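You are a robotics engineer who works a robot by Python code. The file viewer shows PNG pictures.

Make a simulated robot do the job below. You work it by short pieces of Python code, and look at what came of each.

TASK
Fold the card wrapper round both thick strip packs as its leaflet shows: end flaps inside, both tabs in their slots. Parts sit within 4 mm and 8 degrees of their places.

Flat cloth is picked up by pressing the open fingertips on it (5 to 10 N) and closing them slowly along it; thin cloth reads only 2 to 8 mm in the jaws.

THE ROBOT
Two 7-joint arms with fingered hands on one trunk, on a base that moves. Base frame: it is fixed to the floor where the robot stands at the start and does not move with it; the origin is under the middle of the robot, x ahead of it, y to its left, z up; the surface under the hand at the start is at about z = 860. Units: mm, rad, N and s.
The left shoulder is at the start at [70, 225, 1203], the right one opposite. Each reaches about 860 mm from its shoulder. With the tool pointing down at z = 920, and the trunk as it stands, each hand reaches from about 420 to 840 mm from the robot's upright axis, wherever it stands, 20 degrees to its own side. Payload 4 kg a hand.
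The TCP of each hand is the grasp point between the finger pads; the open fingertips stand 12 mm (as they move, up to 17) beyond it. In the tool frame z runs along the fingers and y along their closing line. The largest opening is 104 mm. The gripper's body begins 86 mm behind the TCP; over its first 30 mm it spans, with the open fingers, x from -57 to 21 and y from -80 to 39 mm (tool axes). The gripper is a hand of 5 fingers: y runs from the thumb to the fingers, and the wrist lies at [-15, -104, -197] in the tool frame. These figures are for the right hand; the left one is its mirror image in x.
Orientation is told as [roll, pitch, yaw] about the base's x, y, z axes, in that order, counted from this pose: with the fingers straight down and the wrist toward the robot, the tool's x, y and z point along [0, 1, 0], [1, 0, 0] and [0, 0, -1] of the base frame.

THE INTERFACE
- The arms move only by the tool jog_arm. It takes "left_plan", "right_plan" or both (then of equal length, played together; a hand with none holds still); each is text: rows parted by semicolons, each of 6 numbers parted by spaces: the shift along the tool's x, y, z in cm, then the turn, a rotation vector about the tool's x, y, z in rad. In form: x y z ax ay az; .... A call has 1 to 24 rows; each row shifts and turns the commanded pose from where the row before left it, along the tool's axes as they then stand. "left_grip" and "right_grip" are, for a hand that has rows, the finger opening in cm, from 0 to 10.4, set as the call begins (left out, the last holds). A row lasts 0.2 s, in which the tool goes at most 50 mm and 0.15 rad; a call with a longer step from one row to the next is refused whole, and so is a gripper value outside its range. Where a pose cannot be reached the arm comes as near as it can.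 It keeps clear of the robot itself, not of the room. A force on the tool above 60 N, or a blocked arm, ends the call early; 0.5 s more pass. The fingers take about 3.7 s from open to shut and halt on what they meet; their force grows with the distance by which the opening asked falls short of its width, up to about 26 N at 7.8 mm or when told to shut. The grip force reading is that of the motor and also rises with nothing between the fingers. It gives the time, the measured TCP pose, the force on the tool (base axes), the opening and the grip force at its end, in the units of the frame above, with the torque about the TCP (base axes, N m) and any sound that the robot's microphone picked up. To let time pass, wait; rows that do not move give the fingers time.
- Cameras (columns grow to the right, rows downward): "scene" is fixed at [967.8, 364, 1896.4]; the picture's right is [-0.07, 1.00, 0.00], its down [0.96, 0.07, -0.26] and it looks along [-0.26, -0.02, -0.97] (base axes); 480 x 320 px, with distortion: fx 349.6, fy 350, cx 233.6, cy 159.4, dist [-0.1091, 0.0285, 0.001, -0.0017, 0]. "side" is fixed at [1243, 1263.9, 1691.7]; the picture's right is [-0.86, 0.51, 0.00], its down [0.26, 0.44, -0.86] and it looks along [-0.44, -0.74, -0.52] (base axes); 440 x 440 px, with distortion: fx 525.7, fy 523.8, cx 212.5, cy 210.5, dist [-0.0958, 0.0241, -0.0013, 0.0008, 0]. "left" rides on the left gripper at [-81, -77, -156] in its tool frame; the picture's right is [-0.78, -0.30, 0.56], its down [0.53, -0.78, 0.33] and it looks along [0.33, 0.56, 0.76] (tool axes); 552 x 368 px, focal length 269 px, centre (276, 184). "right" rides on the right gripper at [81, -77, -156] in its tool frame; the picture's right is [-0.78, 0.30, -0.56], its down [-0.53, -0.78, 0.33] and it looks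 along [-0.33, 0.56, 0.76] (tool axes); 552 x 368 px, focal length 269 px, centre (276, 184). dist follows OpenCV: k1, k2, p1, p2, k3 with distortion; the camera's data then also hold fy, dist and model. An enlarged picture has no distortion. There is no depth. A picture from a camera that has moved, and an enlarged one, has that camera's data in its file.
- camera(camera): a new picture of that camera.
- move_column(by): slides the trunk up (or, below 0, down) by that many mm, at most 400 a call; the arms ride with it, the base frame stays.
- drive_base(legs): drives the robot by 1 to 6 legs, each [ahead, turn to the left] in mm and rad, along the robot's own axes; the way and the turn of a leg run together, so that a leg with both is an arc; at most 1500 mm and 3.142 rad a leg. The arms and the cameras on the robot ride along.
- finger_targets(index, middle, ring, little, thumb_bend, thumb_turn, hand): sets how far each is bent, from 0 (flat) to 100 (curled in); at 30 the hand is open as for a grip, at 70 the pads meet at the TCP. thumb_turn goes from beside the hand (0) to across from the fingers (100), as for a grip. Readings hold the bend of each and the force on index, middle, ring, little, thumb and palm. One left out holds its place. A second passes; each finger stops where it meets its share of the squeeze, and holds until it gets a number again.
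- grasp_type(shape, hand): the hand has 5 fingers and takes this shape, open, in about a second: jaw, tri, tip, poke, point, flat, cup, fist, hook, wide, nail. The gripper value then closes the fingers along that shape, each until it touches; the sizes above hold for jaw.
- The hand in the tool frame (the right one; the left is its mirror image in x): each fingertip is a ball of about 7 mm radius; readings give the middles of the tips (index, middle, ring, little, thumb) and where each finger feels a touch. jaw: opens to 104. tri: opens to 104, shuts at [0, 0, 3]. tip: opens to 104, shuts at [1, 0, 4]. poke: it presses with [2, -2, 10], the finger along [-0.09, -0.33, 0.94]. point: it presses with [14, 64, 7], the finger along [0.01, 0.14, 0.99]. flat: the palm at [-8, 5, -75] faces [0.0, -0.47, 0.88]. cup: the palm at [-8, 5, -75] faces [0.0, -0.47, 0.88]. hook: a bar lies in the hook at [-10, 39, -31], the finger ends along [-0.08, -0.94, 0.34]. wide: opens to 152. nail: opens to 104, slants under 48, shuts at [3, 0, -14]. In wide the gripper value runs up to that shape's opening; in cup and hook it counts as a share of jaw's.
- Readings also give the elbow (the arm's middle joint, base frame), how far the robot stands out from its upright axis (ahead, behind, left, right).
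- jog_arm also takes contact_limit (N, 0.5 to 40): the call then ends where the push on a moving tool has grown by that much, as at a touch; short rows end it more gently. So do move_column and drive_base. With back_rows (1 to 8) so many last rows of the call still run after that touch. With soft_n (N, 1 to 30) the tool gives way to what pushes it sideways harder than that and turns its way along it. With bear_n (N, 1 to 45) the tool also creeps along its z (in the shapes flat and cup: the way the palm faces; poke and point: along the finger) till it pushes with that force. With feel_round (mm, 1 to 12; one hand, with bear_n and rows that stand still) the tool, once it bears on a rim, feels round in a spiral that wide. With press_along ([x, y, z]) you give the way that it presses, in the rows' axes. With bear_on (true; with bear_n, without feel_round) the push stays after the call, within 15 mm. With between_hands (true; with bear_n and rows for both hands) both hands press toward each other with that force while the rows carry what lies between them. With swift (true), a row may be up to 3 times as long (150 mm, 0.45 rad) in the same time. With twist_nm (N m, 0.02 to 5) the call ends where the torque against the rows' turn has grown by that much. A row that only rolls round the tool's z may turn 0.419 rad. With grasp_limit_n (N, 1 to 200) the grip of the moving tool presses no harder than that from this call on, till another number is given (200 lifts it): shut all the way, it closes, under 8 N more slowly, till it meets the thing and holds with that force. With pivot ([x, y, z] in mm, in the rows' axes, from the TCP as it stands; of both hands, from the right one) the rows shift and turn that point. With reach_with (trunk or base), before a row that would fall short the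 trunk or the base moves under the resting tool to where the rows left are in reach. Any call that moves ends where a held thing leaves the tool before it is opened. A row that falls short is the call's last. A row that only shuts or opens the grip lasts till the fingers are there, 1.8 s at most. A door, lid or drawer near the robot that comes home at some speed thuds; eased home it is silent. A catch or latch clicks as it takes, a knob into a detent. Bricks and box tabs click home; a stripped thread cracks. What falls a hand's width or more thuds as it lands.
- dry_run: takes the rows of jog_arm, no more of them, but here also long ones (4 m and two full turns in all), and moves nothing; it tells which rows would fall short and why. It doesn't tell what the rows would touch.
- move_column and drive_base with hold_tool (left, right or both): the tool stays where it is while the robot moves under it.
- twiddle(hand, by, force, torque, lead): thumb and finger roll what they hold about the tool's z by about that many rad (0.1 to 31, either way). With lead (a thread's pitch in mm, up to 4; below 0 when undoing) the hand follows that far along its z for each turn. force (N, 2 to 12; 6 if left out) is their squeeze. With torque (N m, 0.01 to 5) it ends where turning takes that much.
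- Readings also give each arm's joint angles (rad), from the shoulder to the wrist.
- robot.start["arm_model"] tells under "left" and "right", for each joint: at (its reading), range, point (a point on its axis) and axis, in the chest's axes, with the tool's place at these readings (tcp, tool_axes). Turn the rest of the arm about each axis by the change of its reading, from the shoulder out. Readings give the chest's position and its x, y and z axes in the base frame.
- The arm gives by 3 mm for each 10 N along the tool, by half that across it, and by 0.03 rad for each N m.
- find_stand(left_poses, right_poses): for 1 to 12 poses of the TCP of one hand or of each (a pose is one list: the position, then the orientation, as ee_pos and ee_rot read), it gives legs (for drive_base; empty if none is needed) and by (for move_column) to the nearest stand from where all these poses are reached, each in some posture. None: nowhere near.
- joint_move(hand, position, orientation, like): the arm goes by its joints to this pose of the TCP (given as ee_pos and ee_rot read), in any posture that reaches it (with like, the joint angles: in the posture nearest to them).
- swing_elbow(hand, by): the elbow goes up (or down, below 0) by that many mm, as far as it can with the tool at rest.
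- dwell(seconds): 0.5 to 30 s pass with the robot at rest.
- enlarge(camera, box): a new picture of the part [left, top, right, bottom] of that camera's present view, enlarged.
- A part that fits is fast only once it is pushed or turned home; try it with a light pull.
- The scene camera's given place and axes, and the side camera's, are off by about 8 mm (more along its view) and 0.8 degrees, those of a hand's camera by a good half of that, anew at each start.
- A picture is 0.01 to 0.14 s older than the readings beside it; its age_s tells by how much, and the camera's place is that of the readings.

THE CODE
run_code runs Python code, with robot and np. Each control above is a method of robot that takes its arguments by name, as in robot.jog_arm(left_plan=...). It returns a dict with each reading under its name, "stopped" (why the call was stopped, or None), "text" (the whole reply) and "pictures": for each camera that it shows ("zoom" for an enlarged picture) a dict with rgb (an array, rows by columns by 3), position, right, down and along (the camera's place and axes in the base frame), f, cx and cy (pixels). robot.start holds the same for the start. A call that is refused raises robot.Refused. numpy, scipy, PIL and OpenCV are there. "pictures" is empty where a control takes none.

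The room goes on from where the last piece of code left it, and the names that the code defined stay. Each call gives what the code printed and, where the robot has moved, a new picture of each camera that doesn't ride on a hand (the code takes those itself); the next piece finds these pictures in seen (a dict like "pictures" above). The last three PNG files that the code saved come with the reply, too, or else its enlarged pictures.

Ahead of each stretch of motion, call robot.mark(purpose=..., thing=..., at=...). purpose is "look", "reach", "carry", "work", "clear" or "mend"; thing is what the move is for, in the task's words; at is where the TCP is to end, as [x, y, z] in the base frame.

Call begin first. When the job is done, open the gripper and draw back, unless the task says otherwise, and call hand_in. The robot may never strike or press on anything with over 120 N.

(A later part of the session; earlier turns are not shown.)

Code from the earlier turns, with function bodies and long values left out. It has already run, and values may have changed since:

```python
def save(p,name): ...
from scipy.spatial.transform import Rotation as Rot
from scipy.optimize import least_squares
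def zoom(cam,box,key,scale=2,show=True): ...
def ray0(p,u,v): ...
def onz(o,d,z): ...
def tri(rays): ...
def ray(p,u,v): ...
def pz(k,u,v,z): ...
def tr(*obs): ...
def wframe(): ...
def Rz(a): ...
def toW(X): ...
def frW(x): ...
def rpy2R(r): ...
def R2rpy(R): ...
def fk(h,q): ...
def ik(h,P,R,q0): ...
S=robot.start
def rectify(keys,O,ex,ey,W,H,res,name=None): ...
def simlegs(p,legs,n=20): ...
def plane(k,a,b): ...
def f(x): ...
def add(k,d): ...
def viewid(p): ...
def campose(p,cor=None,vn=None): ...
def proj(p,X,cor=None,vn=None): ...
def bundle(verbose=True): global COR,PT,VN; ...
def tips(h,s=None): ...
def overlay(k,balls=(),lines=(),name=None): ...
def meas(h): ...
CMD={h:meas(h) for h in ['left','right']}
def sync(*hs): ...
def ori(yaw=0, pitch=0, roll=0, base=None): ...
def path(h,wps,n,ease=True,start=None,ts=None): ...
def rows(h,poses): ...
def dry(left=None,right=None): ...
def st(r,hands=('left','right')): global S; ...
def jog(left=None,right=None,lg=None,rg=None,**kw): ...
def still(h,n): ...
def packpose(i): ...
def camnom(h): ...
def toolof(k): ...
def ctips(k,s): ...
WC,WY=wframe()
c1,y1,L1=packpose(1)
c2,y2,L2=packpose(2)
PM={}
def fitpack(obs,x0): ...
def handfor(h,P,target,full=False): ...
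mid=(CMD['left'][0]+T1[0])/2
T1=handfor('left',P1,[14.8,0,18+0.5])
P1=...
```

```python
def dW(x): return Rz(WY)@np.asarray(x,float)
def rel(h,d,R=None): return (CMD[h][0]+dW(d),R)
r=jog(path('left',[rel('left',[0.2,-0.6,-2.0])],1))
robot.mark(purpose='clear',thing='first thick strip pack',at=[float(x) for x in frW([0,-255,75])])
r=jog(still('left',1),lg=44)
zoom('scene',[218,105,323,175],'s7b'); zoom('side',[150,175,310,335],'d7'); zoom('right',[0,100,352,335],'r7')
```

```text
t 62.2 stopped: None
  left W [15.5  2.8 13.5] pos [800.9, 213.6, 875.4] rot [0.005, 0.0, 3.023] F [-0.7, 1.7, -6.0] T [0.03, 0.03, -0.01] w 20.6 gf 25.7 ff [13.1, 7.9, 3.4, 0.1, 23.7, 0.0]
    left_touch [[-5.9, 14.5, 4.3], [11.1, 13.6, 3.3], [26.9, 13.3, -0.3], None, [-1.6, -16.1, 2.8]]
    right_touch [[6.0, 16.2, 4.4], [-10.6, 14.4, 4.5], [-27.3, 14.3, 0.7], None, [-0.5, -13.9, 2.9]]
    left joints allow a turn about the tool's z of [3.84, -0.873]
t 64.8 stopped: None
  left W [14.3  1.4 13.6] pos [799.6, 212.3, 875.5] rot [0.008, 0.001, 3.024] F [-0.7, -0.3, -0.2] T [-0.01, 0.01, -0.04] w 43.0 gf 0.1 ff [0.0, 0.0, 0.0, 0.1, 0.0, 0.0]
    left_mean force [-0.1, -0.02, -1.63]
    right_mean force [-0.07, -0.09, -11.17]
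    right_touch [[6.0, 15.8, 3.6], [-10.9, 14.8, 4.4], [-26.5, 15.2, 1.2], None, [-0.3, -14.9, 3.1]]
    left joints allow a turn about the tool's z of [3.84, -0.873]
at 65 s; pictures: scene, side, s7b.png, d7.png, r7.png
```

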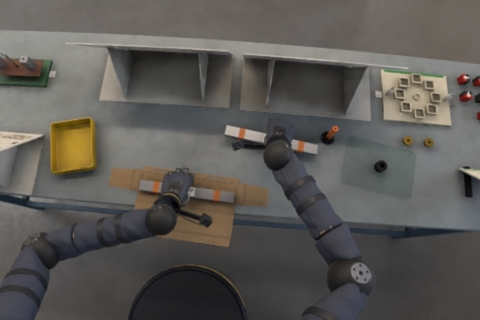

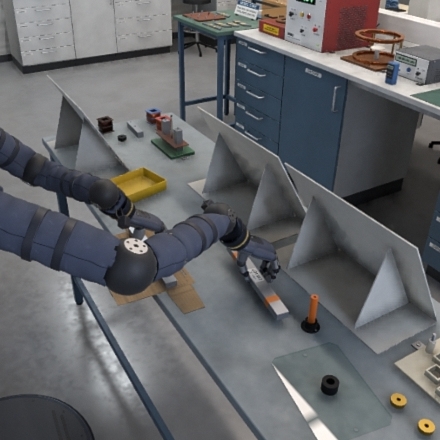

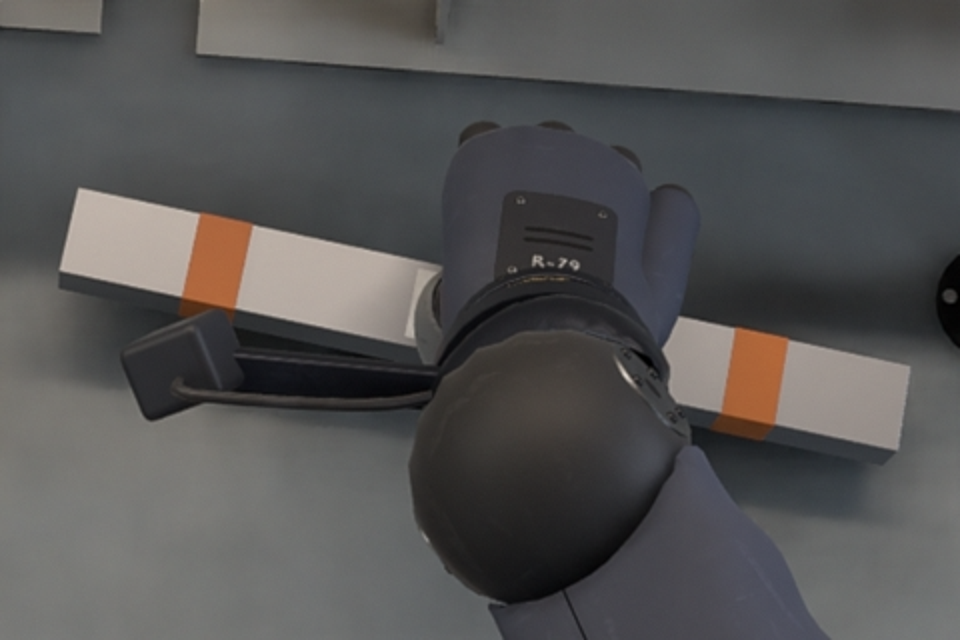

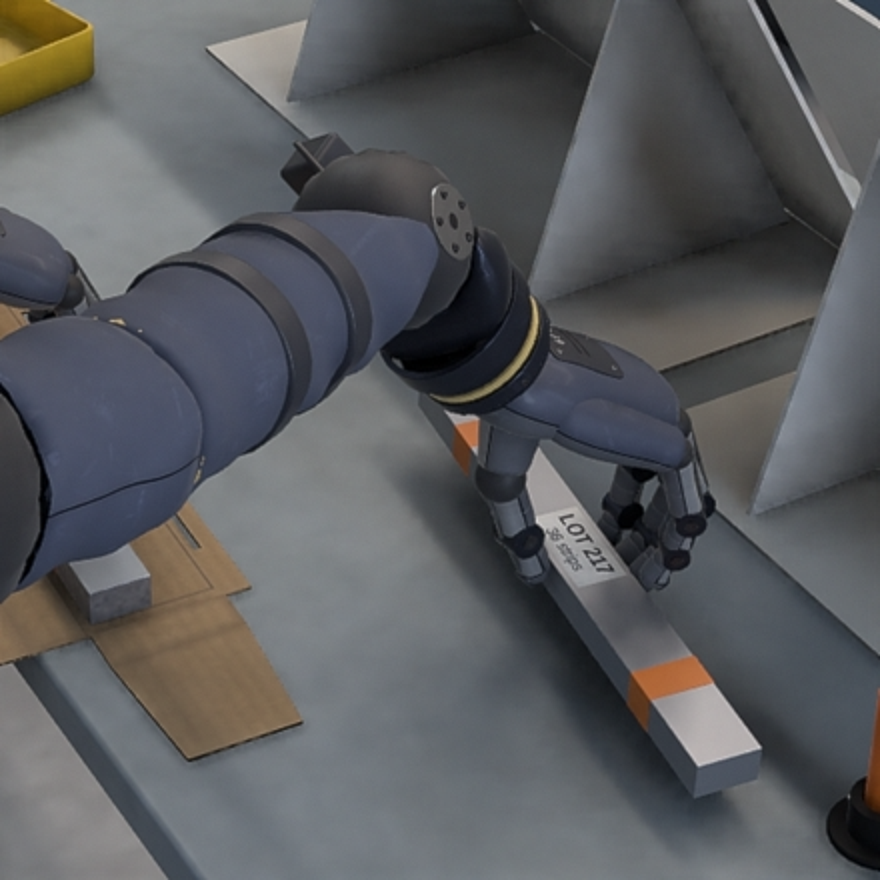

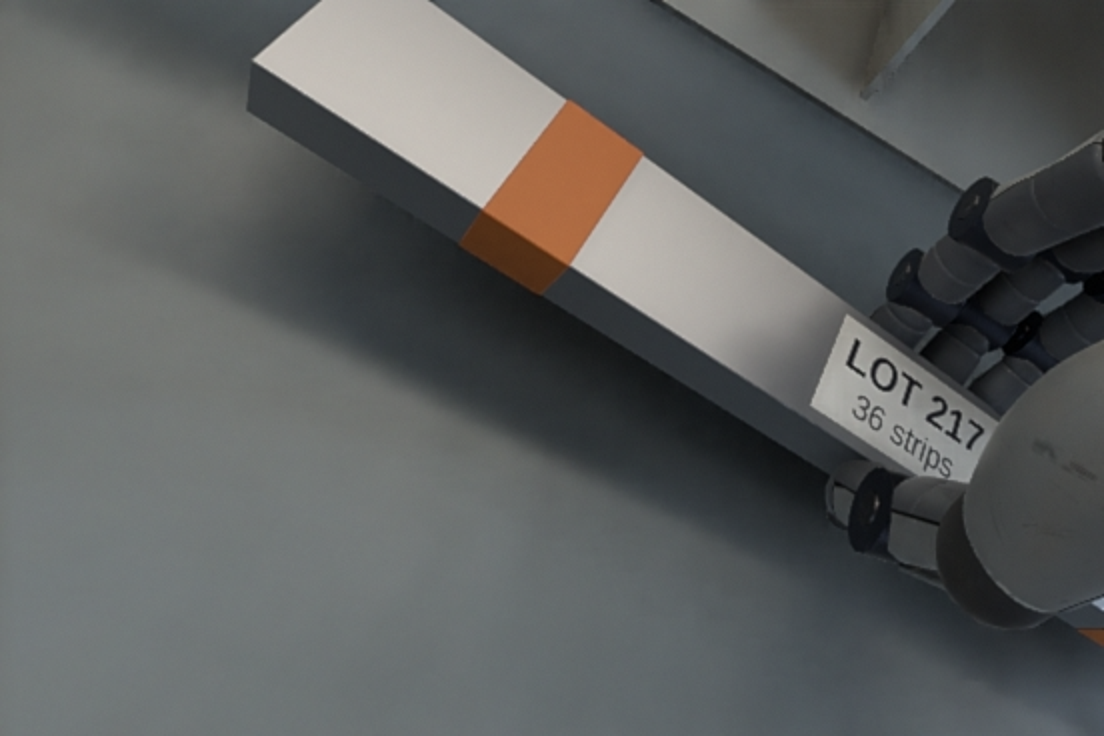

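```python
P2=fitpack({'s7b':{'pNR':(79,187),'pFR':(59,270),'pNL':(910,366),'pFL':(897,451)},'r7':{'pFR':(251,60),'lNR':(847,315),'lFR':(810,404),'toNR':(570,99),'tiNR':(644,153),'tiFR':(570,265),'toFR':(483,209)},'d7':{'pNL':(761,748),'pFL':(698,767)}},c2)
sync('left')
T2=handfor('right',P2,[-37,0,18+7]); print(T2[0],R2rpy(T2[1]).round(3).tolist())
PL=path('left',[rel('left',[0,-3,35]),(frW([8,-130,85]),ori()),(frW([0,-255,80]),None),(frW([0,-255.1,80]),None)],16,ts=[.22,.5,.8,1],ease=False)
PR=path('right',[(frW([-120,150,48]),T2[1]),(frW([-45,15,36]),None),(T2[0],None)],16,ts=[.45,.85,1])
robot.mark(purpose='carry',thing='second thick strip pack onto the wrapper',at=[float(x) for x in T2[0]-[0,0,7]])
r=jog(PL,PR)
zoom('scene',[125,140,255,227],'s9'); zoom('side',[110,200,210,300],'d9'); zoom('left',[250,100,552,301],'l9'); zoom('right',[0,100,352,335],'r9',show=False)
```

```text
pack W [-167.3  228.6   37.5] rot deg [-2.6, 0.03, -4.18] rms 1.5
[746.1 211.9 881.9] [-0.045, -0.004, 3.096]
t 68.6 stopped: None
  left W [  -1.  -254.5   75.6] pos [766.7, -42.0, 937.5] rot [-0.002, -0.001, 3.072] F [0.2, 0.3, 0.1] T [-0.02, 0.03, 0.0] w 43.0 gf 0.0 ff [0.0, 0.0, 0.0, 0.0, 0.0, 0.0]
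  right W [-35.8  -2.1  22.5] pos [749.3, 212.2, 884.4] rot [-0.043, 0.0, 3.098] F [0.2, -0.4, -11.0] T [-0.02, -0.01, -0.01] w 22.1 gf 25.9 ff [13.0, 6.7, 3.1, 0.1, 22.8, 0.0]
    right_touch [[5.7, 15.9, 3.6], [-10.4, 15.1, 4.6], [-28.3, 14.1, 0.6], None, [-0.2, -15.0, 2.3]]
    left joints allow a turn about the tool's z of [3.665, -1.047]
    right joints allow a turn about the tool's z of [1.396, -0.873]
at 69 s; pictures: scene, side, s9.png, d9.png, l9.png
```

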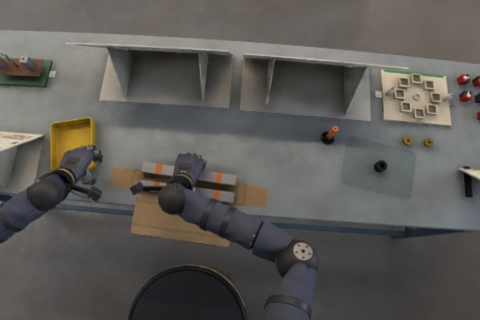

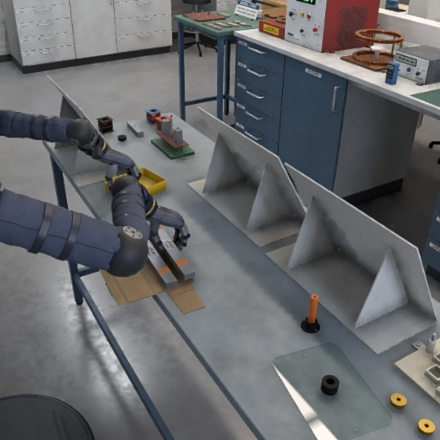

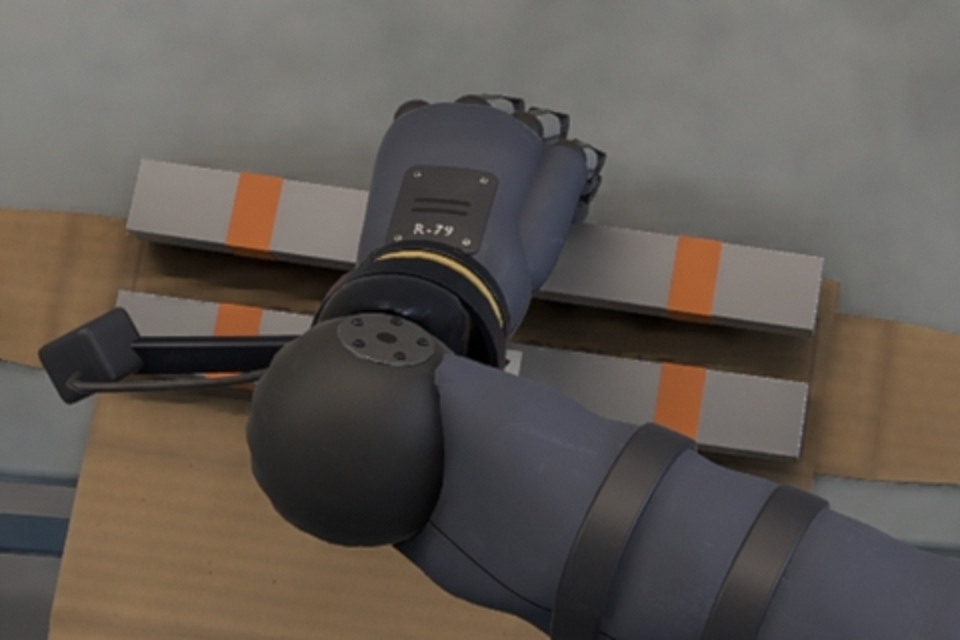

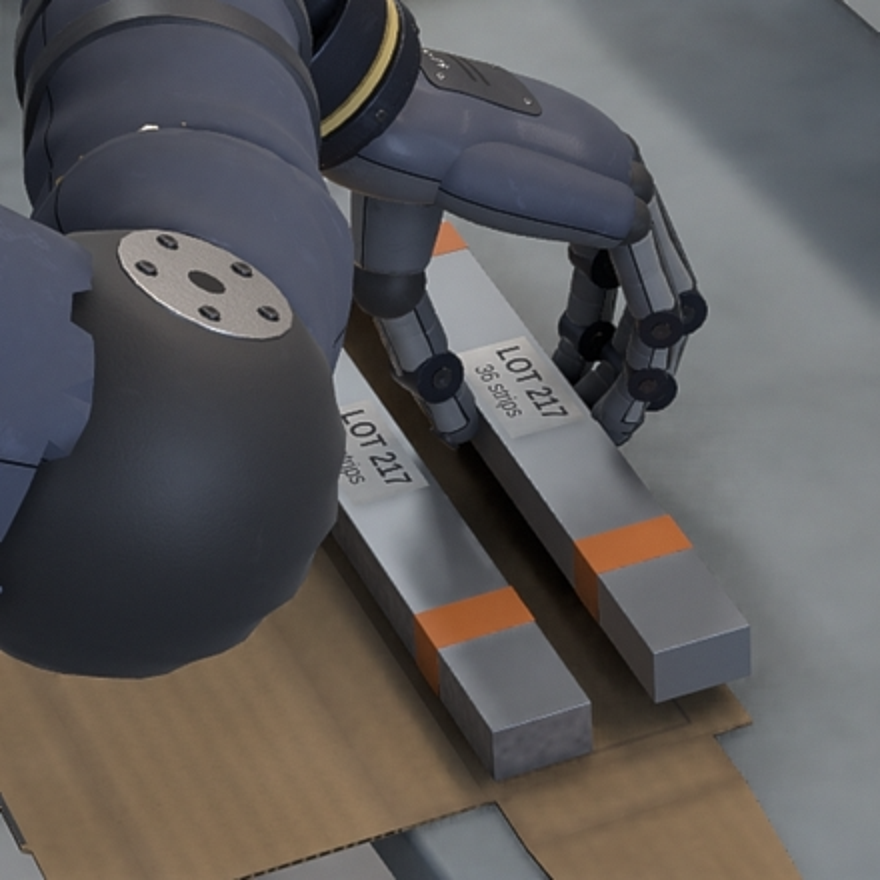

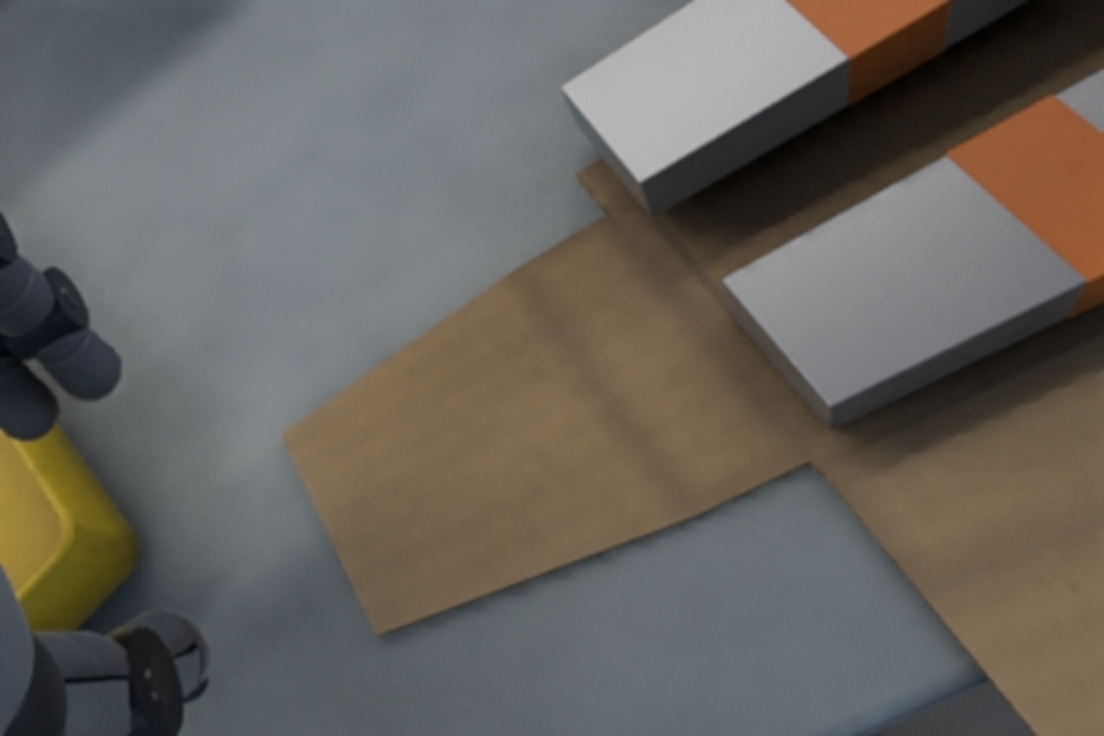

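```python
add('l9',{'fRN':(283,434),'fRF':(377,635),'bNR':(577,174)})
print([toW(pz('l9',*uv,WC[2])) for uv in [(283,434),(377,635),(577,174)]],[toW(PT[n]) for n in['fRN','fRF','bNR']])
P1=fitpack({'s9':{'pNR':(120,290),'pNL':(808,383),'pFL':(799,457)},'d9':{'pNL':(591,702),'pFL':(493,730),'bFL':(495,780)}},WC)
P2=fitpack({'s9':{'pNR':(142,158),'pFR':(126,229),'pNL':(823,257),'pFL':(813,330)},'d9':{'pNL':(750,625),'pFL':(654,652),'bFL':(656,702)}},WC)
T2=handfor('right',P2,[-36,0,18]); print(T2[0]-CMD['right'][0])
r=jog(None,path('right',[(T2[0]+[0,0,3],T2[1]),(T2[0]-[0,0,3],None)],5),contact_limit=10)
zoom('scene',[125,140,255,227],'s9'); zoom('side',[110,200,210,300],'d9')
```

```text
[array([ -27.3, -239.3,    0. ]), array([  26.6, -239.7,    0. ]), array([ -46.4, -146.7,    0. ])] [array([ -26.5, -238.2,    0.1]), array([  27. , -238.2,   -0.3]), array([ -45.7, -146.1,   -0.2])]
pack W [15.4 -0.1 19. ] rot deg [-0.3, -1.04, -0.05] rms 0.4
pack W [-36.3  -0.9  26.3] rot deg [0.6, -0.36, -0.89] rms 0.4
[ 0.4  0.8 -8.3]
t 69.8 stopped: None
  right W [-36.1  -0.7  14.1] pos [749.1, 213.6, 876.0] rot [-0.034, 0.001, 3.112] F [1.3, 1.0, -3.8] T [0.02, -0.02, -0.02] w 22.1 gf 25.9 ff [12.8, 7.3, 3.2, 0.1, 24.3, 0.1]
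    right_touch [[6.1, 15.4, 4.6], [-10.4, 15.4, 3.4], [-27.3, 14.2, 0.1], None, [0.4, -15.1, 2.8]]
    right joints allow a turn about the tool's z of [1.571, -0.873]
at 70 s; pictures: scene, side, s9.png, d9.png
```

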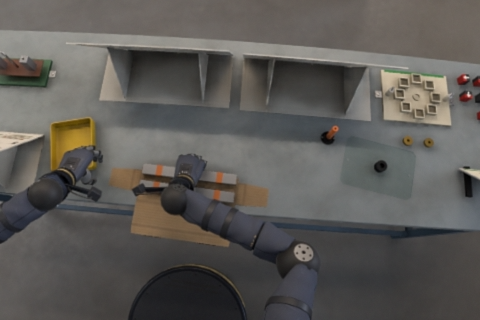

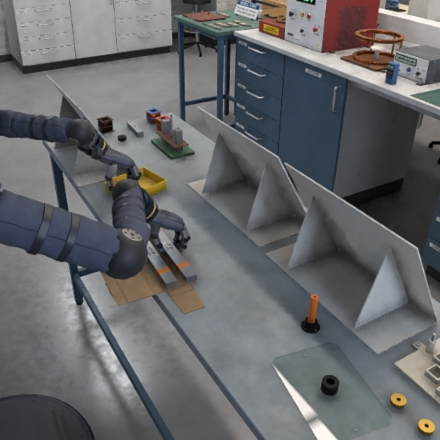

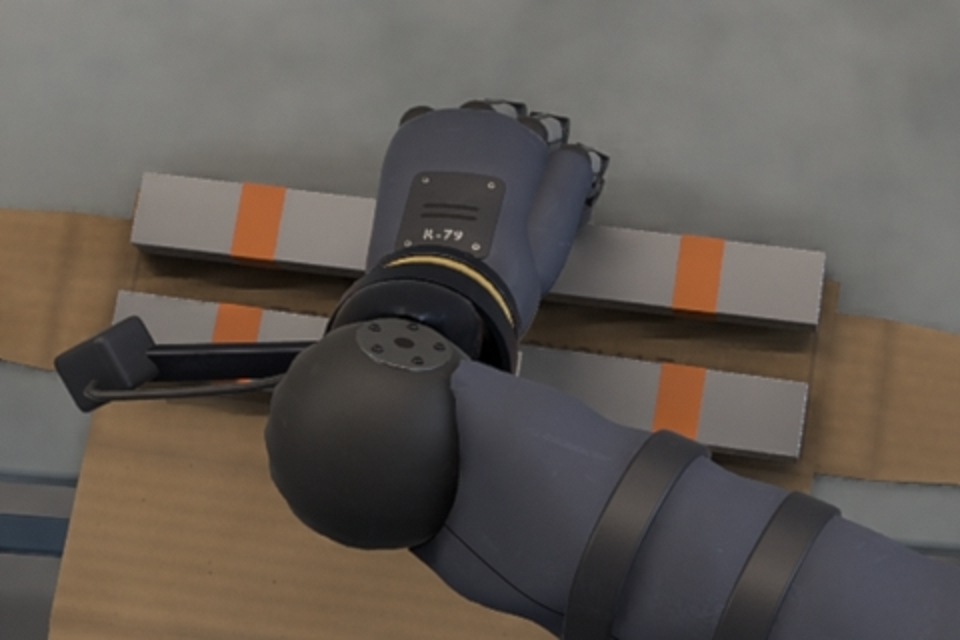

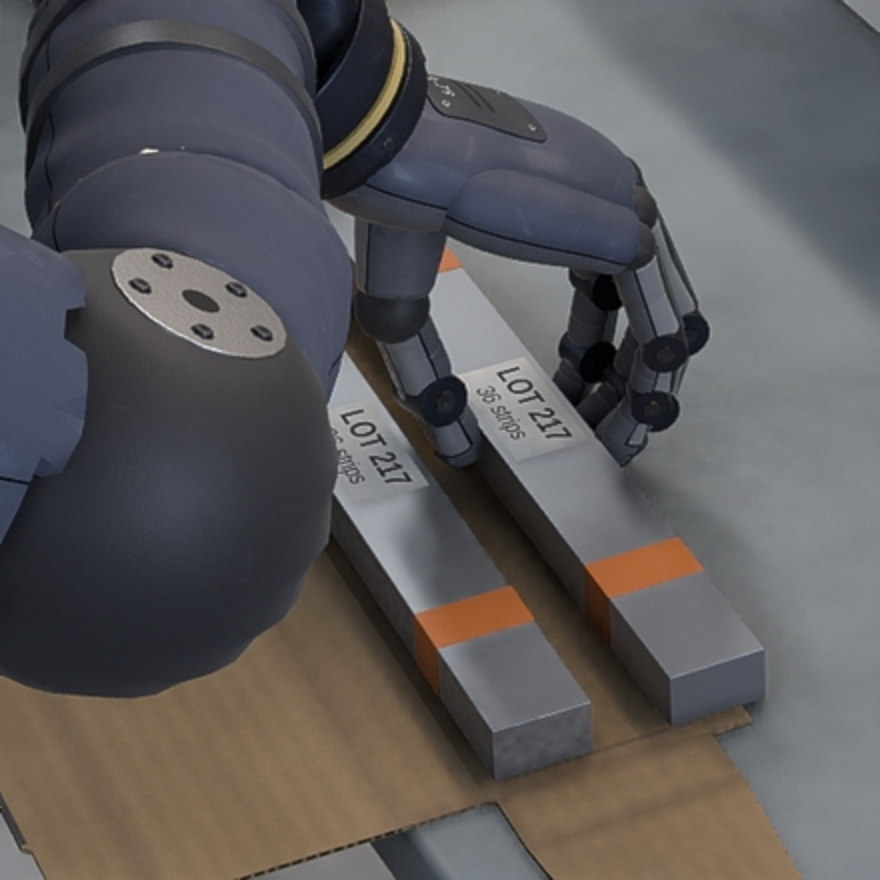

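```python
P2=fitpack({'s9':{'pNR':(145,171),'pFR':(131,242),'pNL':(826,251),'pFL':(818,324)},'d9':{'pNL':(765,649),'pFL':(670,678),'bFL':(672,726)}},WC)
robot.mark(purpose='work',thing='second thick strip pack, pushed beside the first',at=[float(x) for x in frW([-16,0,24])])
r=jog(None,still('right',1),rg=34); sync('right'); print(S['right_fingertips'])
def at(h,tip,Wpt,R): return (frW(Wpt)-R@np.asarray(tip,float),R)
ft=np.mean(S['right_fingertips'][:2],0); w0=toW(CMD['right'][0]+CMD['right'][1]@ft); print(ft,w0)
Rp=ori(pitch=24)
P=path('right',[at('right',ft,[w0[0],0.5,11.5],Rp)],5)
r=jog(None,P)
print(toW(tips('right')))
r=jog(None,path('right',[at('right',ft,[-36.5,0.3,11.5],Rp)],6),contact_limit=20)
print(toW(tips('right')))
zoom('scene',[125,140,255,227],'s9'); zoom('side',[110,200,210,300],'d9'); zoom('left',[250,100,552,301],'l9b')
```

```text
pack W [-36.5   0.1  18.7] rot deg [-0.23, -0.52, 0.81] rms 0.6
t 72.4 stopped: None
  right W [-37.3  -0.9  12.7] pos [747.9, 213.5, 874.6] rot [-0.036, 0.001, 3.112] F [-0.7, 1.1, -0.8] T [-0.03, 0.02, -0.02] w 33.7 gf 0.1 ff [0.1, 0.1, 0.0, 0.0, 0.1, 0.1]
    left_mean force [0.03, 0.21, -0.03]
    right_mean force [0.01, -0.17, -1.6]
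    right joints allow a turn about the tool's z of [1.396, -0.873]
[[6.4, 25.1, 4.2], [-10.8, 23.8, 3.3], [-28.2, 24.5, 0.0], [-42.6, 26.8, -12.2], [0.1, -25.4, 2.4]]
[-2.2 24.5  3.8] [-61.8   0.4   9. ]
t 73.9 stopped: None
  right W [-40.3  -1.3  21. ] pos [744.9, 213.3, 882.9] rot [0.0, 0.416, 3.069] F [-0.5, 0.0, 0.0] T [-0.03, 0.0, 0.02] w 35.0 gf 0.1 ff [0.0, 0.0, 0.1, 0.0, 0.1, 0.1]
    right joints allow a turn about the tool's z of [1.047, -0.698]
[[-61.4  -8.6   7.1]
 [-60.7   9.5   8.4]
 [-62.6  26.9  11.1]
 [-69.6  41.4  21.3]
 [-16.1  -1.5  29.1]]
t 75.6 stopped: None
  right W [-17.6  -1.6  23.6] pos [767.5, 211.5, 885.5] rot [-0.003, 0.409, 3.069] F [-5.1, 0.9, 0.4] T [-0.03, 0.08, 0.01] w 34.3 gf 0.1 ff [3.4, 1.8, 0.0, 0.0, 0.0, 0.1]
    right_touch [[7.2, 20.4, 6.3], [-11.2, 19.6, 6.5], None, None, None]
    right joints allow a turn about the tool's z of [1.222, -0.698]
[[-39.   -7.3   8.9]
 [-38.8   9.   10.3]
 [-40.   26.7  13.9]
 [-47.   41.1  24.3]
 [  6.6  -1.8  31.5]]
at 76 s; pictures: scene, side, s9.png, d9.png, l9b.png
```

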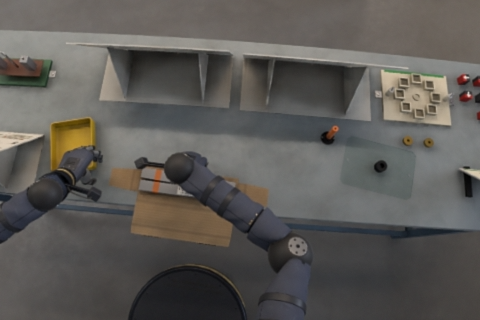

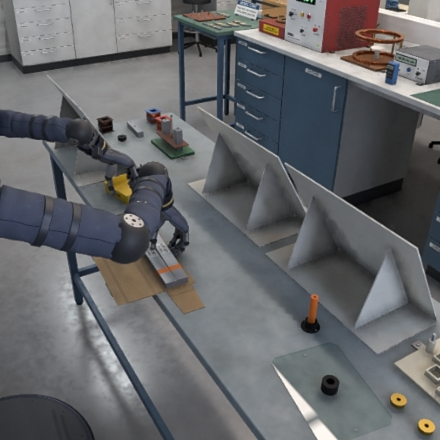

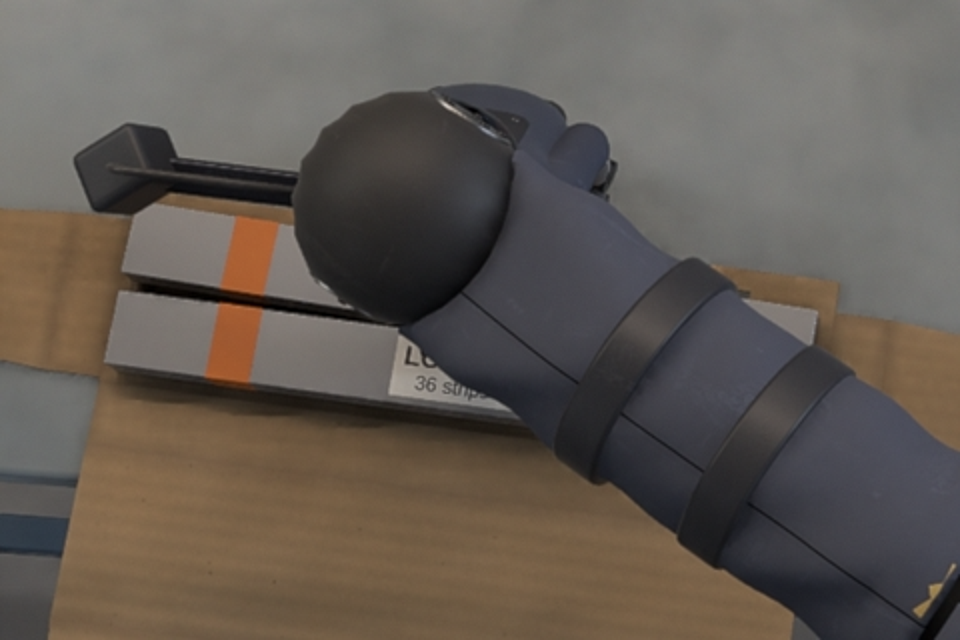

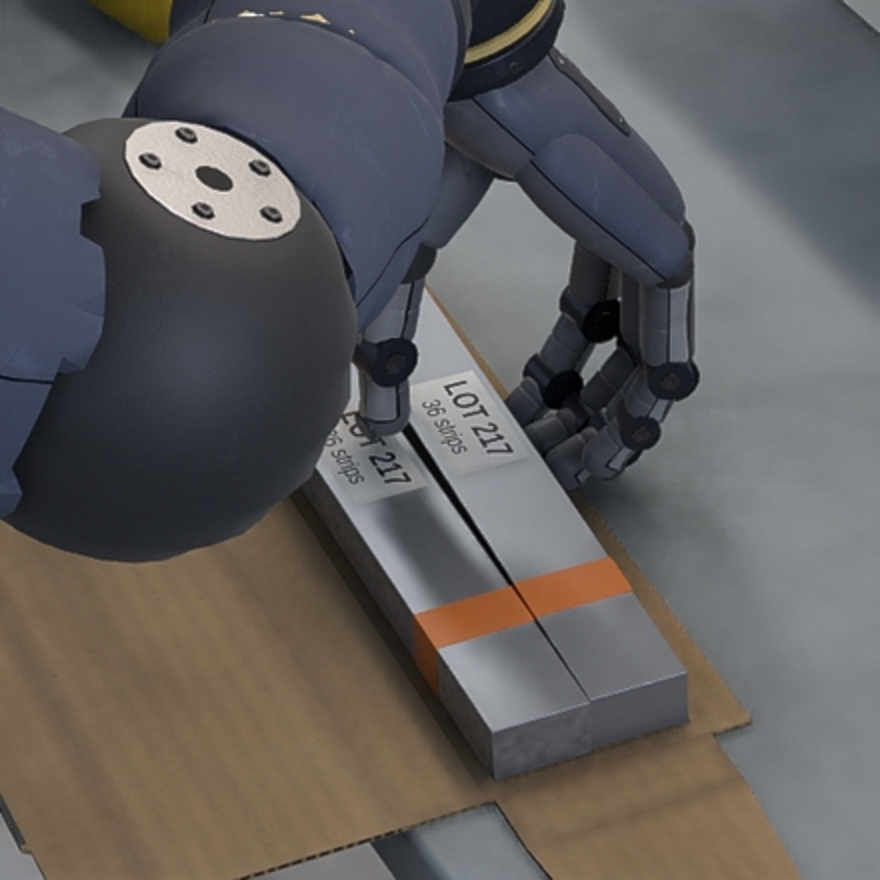

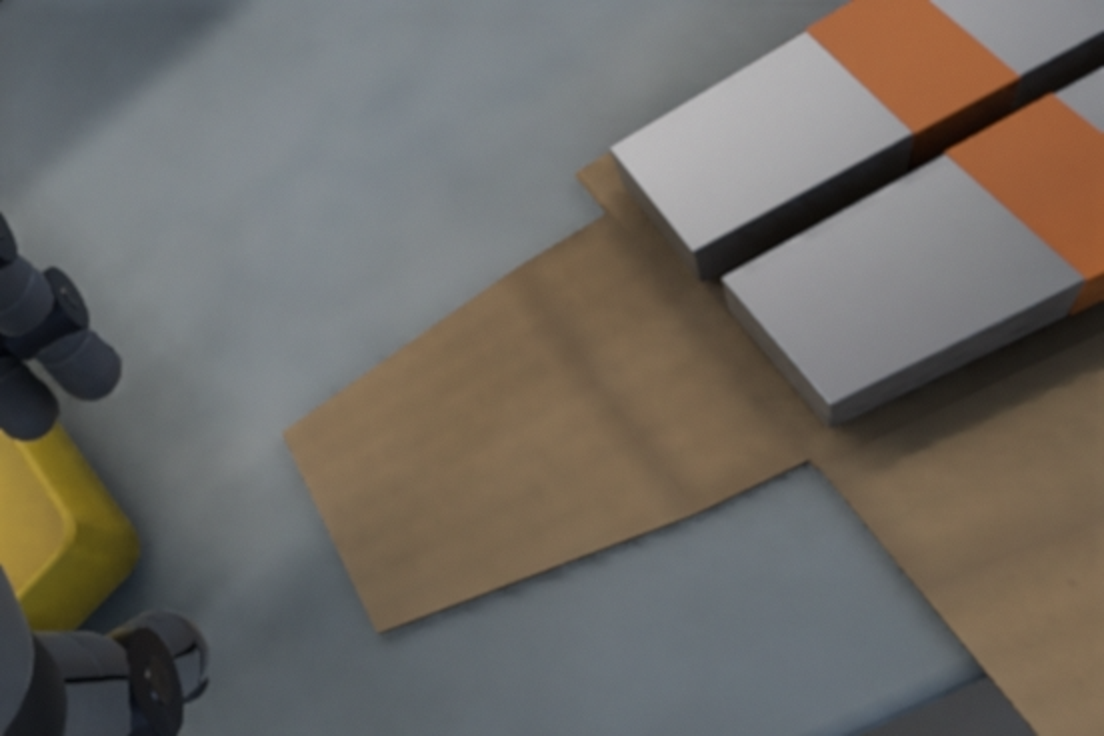

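```python
r=jog(None,path('right',[rel('right',[4.3,0,0])],3),contact_limit=20)
zoom('scene',[125,140,255,227],'s9'); zoom('side',[110,200,210,300],'d9'); zoom('left',[250,100,552,301],'l9b')
```

```text
t 76.6 stopped: None
  right W [-14.4  -2.7  21.9] pos [770.7, 210.2, 883.8] rot [0.001, 0.408, 3.071] F [-6.4, -1.0, -0.1] T [-0.01, 0.12, 0.03] w 34.3 gf 0.0 ff [3.3, 2.8, 0.1, 0.1, 0.0, 0.0]
    right_touch [[6.9, 20.2, 6.0], [-11.2, 20.3, 6.2], None, None, None]
    right joints allow a turn about the tool's z of [1.222, -0.698]
at 77 s; pictures: scene, side, s9.png, d9.png, l9b.png
```

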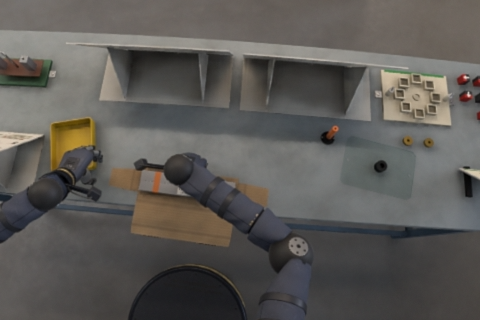

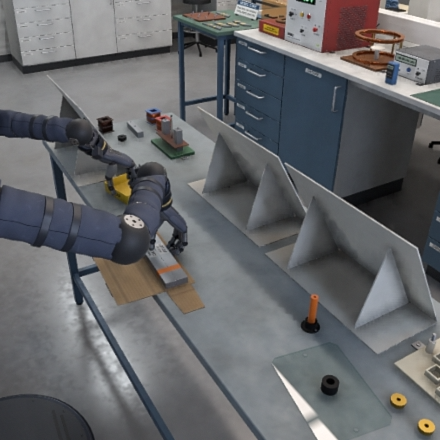

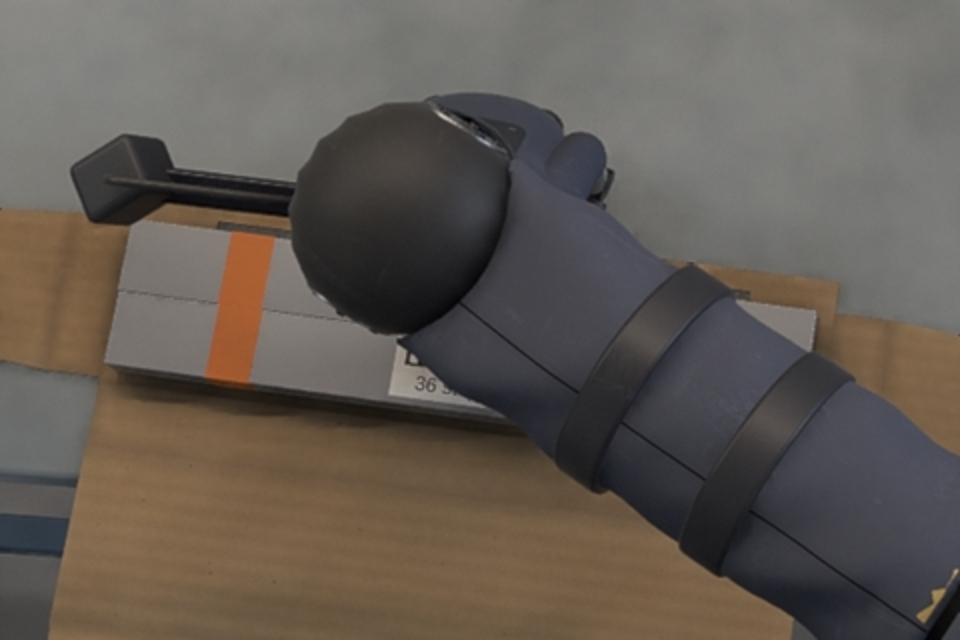

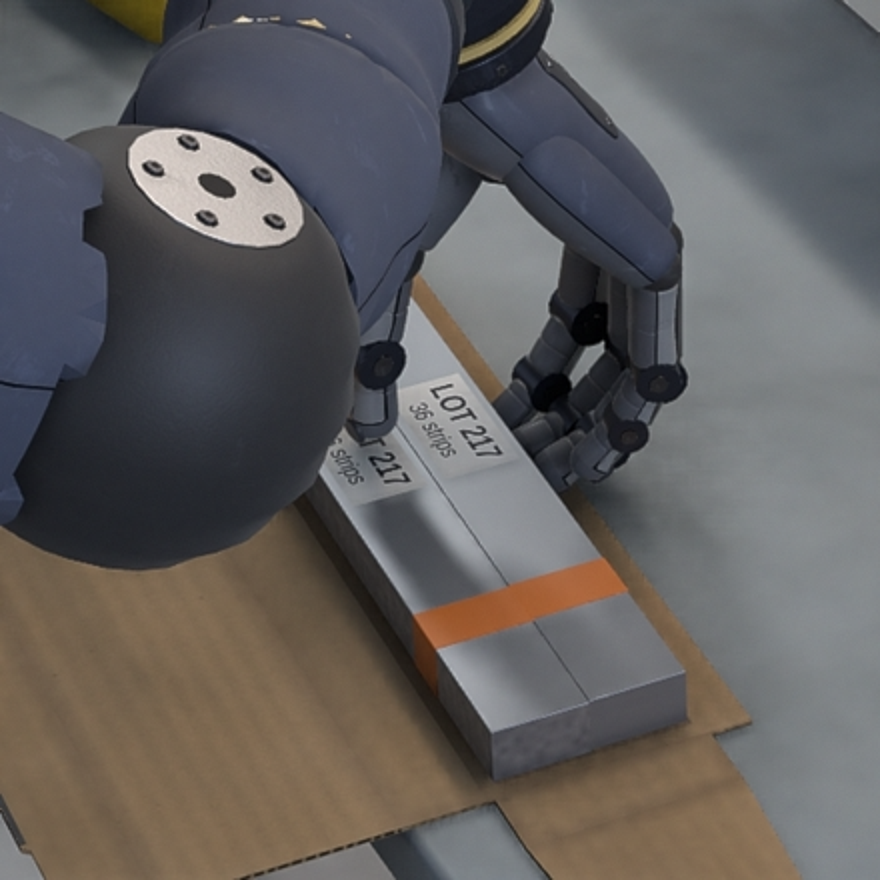

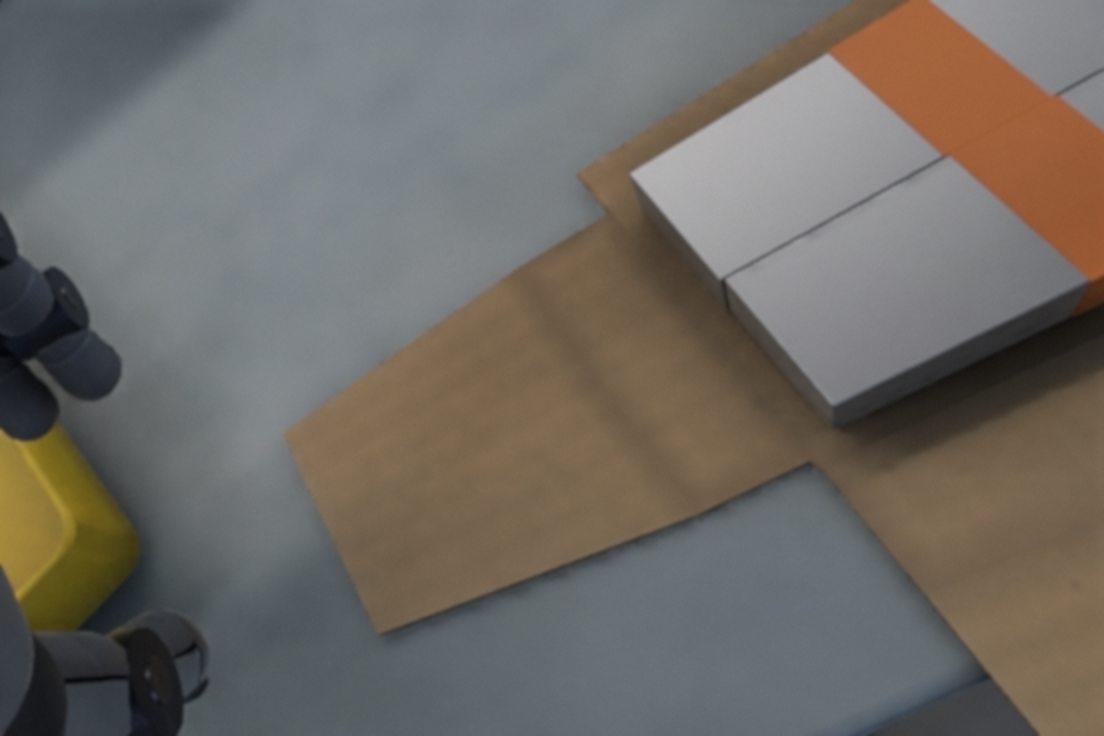

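```python
print('tray',[toW(pz('l4',*uv,WC[2]+36)) for uv in [(847,438),(748,540),(718,338)]], tr(('l4',847,438),('dAll',263,385))[0]-[0,0,WC[2]])
robot.mark(purpose='reach',thing='end flaps',at=[float(x) for x in frW([0,228,0])])
PR=path('right',[rel('right',[-9,0,8]),(frW([-20,20,55]),None),(frW([-5,140,70]),ori(pitch=8)),(frW([0,228,45]),ori())],14)
PL=path('left',[(frW([0,-228,48]),ori())],14)
r=jog(PL,PR)
r=robot.grasp_type(shape='nail',hand='right'); r=robot.grasp_type(shape='nail',hand='left'); st(r)
print(S['left_fingertips'],S['right_fingertips'],S['right_bend'])
zoom('side',[140,215,240,315],'d10'); zoom('right',[120,100,420,300],'r10')
```

```text
tray [array([ -14.9, -287.2,   36. ]), array([  21. , -401.7,   36. ]), array([-161.6, -329.3,   36. ])] [746.8 -72.8  41.2]
t 80.4 stopped: None
  left W [   0.1 -227.9   43.9] pos [769.6, -15.5, 905.8] rot [-0.002, -0.003, 3.072] F [0.4, 0.6, -0.4] T [0.04, 0.0, -0.01] w 43.0 gf 0.0 ff [0.0, 0.0, 0.1, 0.0, 0.1, 0.0]
  right W [  1.2 228.1  40.5] pos [802.1, 439.3, 902.4] rot [0.005, -0.006, 3.072] F [-0.8, -0.4, 0.8] T [0.0, 0.01, 0.0] w 34.1 gf 0.0 ff [0.1, 0.1, 0.1, 0.1, 0.1, 0.0]
    left joints allow a turn about the tool's z of [3.665, -1.047]
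    right joints allow a turn about the tool's z of [5.411, -0.698]
t 82.2 stopped: None
  left W [  -0.  -227.9   44. ] pos [769.5, -15.5, 905.9] rot [-0.002, -0.003, 3.072] F [-0.5, 0.3, 0.9] T [-0.02, -0.02, 0.02] w 93.3 gf 0.2 ff [0.0, 0.0, 0.0, 0.0, 0.1, 0.0]
  right W [  1.1 228.   40.5] pos [802.0, 439.2, 902.4] rot [0.005, -0.006, 3.074] F [-0.1, -0.7, 0.1] T [0.01, 0.0, -0.01] w 97.5 gf 0.1 ff [0.0, 0.1, 0.0, 0.0, 0.0, 0.0]
[[-0.4, 58.6, 2.1], [9.0, -2.7, -44.5], [25.3, -7.5, -51.3], [36.7, -8.7, -57.6], [0.4, -58.7, 2.3]] [[1.3, 57.7, 2.6], [-9.1, -3.8, -46.6], [-24.9, -7.1, -55.2], [-36.2, -9.2, -62.4], [-0.1, -60.1, 1.9]] [31.0, 93.0, 95.0, 96.0, 30.0, 97.0]
at 83 s; pictures: scene, side, d10.png, r10.png
```

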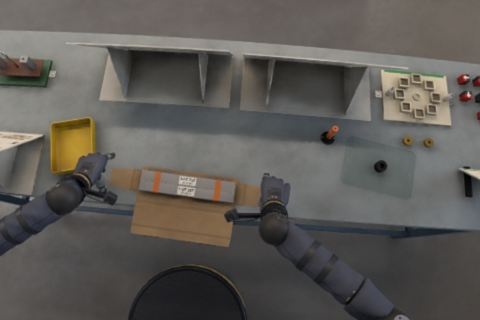

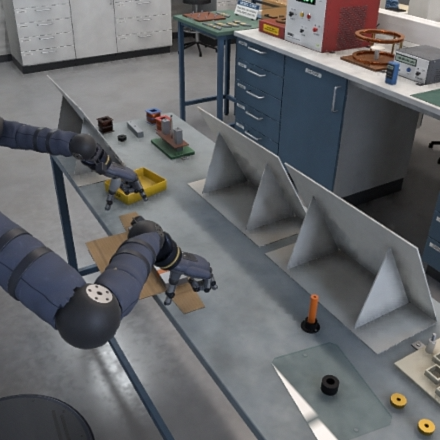

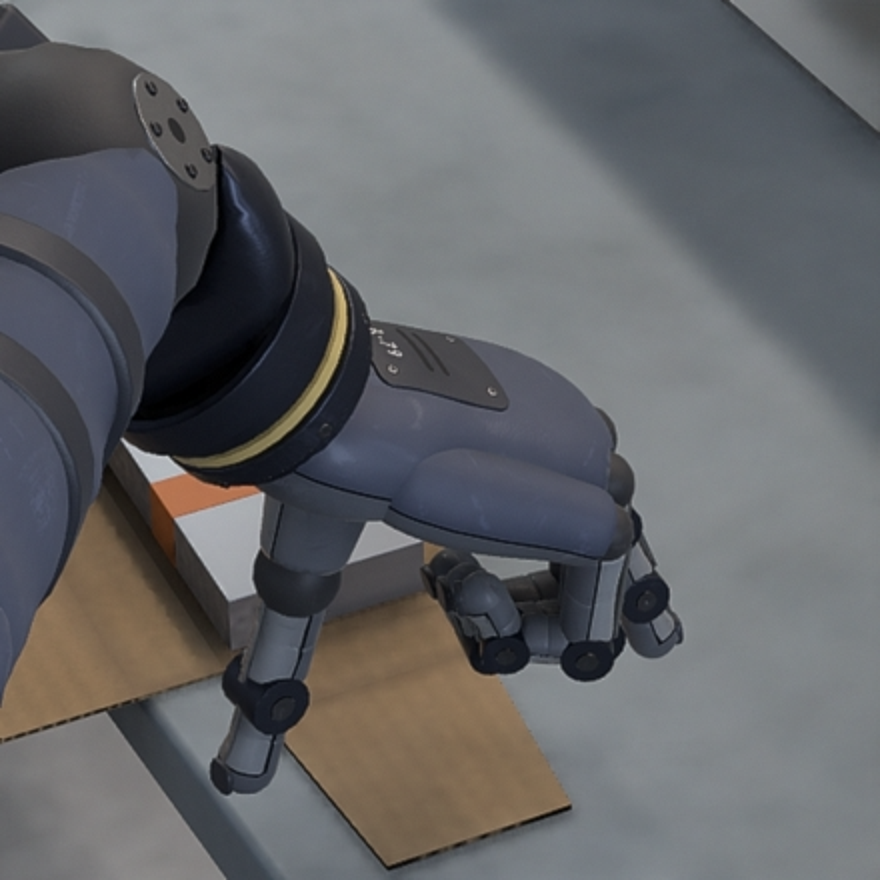

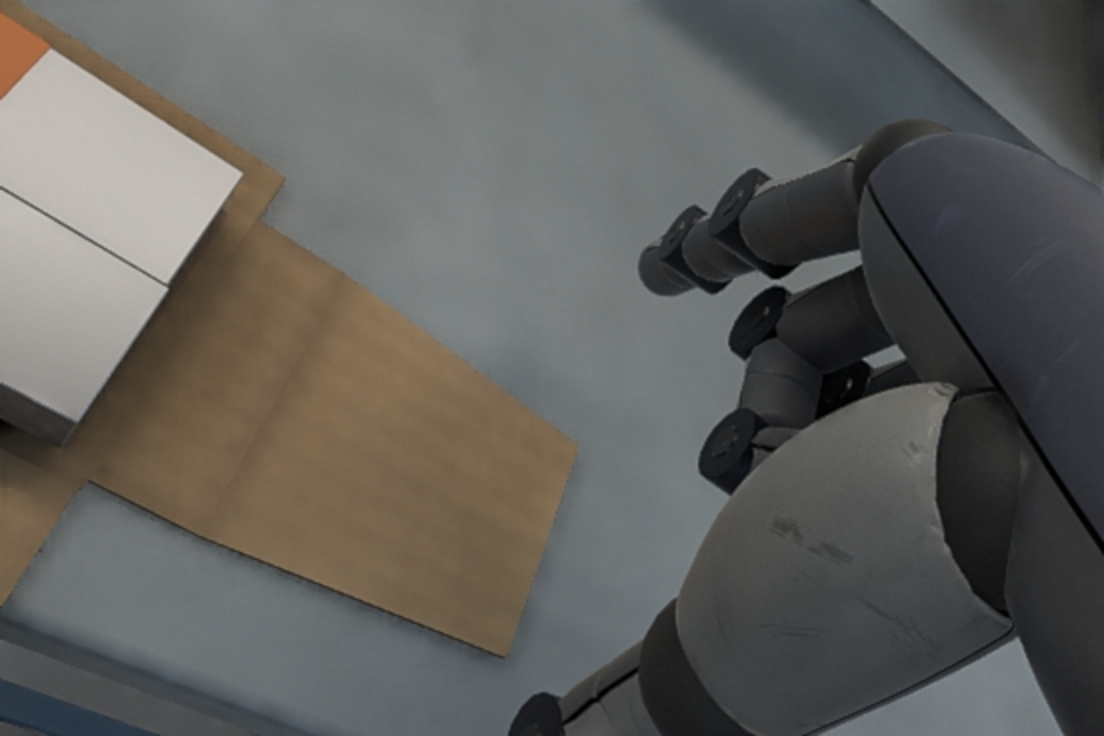

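```python
print([toW(pz('r10',*uv,WC[2])) for uv in [(578,443),(507,654),(285,178)]],[toW(PT[n]) for n in['fLN','fLF','bNL']])
add('r10',{'fLN':(578,443),'fLF':(507,654),'bNL':(285,178)})
sync()
r=jog(path('left',[(frW([0,-228,16]),ori())],7),path('right',[(frW([0,228,16]),ori())],7),lg=64,rg=64)
print(S['left_fingertips'],S['right_fingertips'],S['right_bend'])
print(toW(tips('left')[[0,4]]),toW(tips('right')[[0,4]]))
zoom('side',[145,250,220,325],'d11'); zoom('right',[170,150,390,297],'r11'); zoom('left',[162,150,382,297],'l11')
```

```text
[array([-26.4, 239.6,   0. ]), array([ 27.4, 239.7,   0. ]), array([-44.7, 147.5,   0. ])] [array([-26.8, 238.4,  -0.7]), array([ 26.5, 238.3,  -0.5]), array([-45.8, 146.2,  -0.4])]
t 86.6 stopped: None
  left W [  -0.4 -228.4   16.9] pos [769.1, -16.0, 878.8] rot [-0.002, -0.001, 3.072] F [0.1, -0.9, 0.1] T [0.0, -0.01, 0.0] w 63.7 gf 0.2 ff [0.1, 0.0, 0.0, 0.0, 0.0, 0.1]
  right W [ -0.5 229.1  15.2] pos [800.5, 440.4, 877.1] rot [-0.007, 0.006, 3.07] F [-0.7, -0.2, -0.1] T [0.0, -0.02, 0.0] w 63.2 gf 0.0 ff [0.1, 0.0, 0.0, 0.0, 0.1, 0.0]
    left joints allow a turn about the tool's z of [3.665, -1.222]
    right joints allow a turn about the tool's z of [5.585, -0.698]
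[[-0.4, 39.5, -1.7], [8.5, -2.9, -47.0], [24.7, -7.4, -55.2], [35.9, -7.7, -62.5], [1.9, -39.7, -3.3]] [[0.6, 39.8, -2.0], [-9.1, -3.8, -46.6], [-24.9, -7.1, -55.2], [-36.1, -7.9, -62.6], [-0.3, -40.0, -2.6]] [48.0, 93.0, 95.0, 96.0, 38.0, 100.0]
[[ -39.9 -228.    18.6]
 [  39.3 -230.4   20.2]] [[-40.3 228.5  17. ]
 [ 39.5 229.2  18. ]]
at 87 s; pictures: scene, side, d11.png, r11.png, l11.png
```

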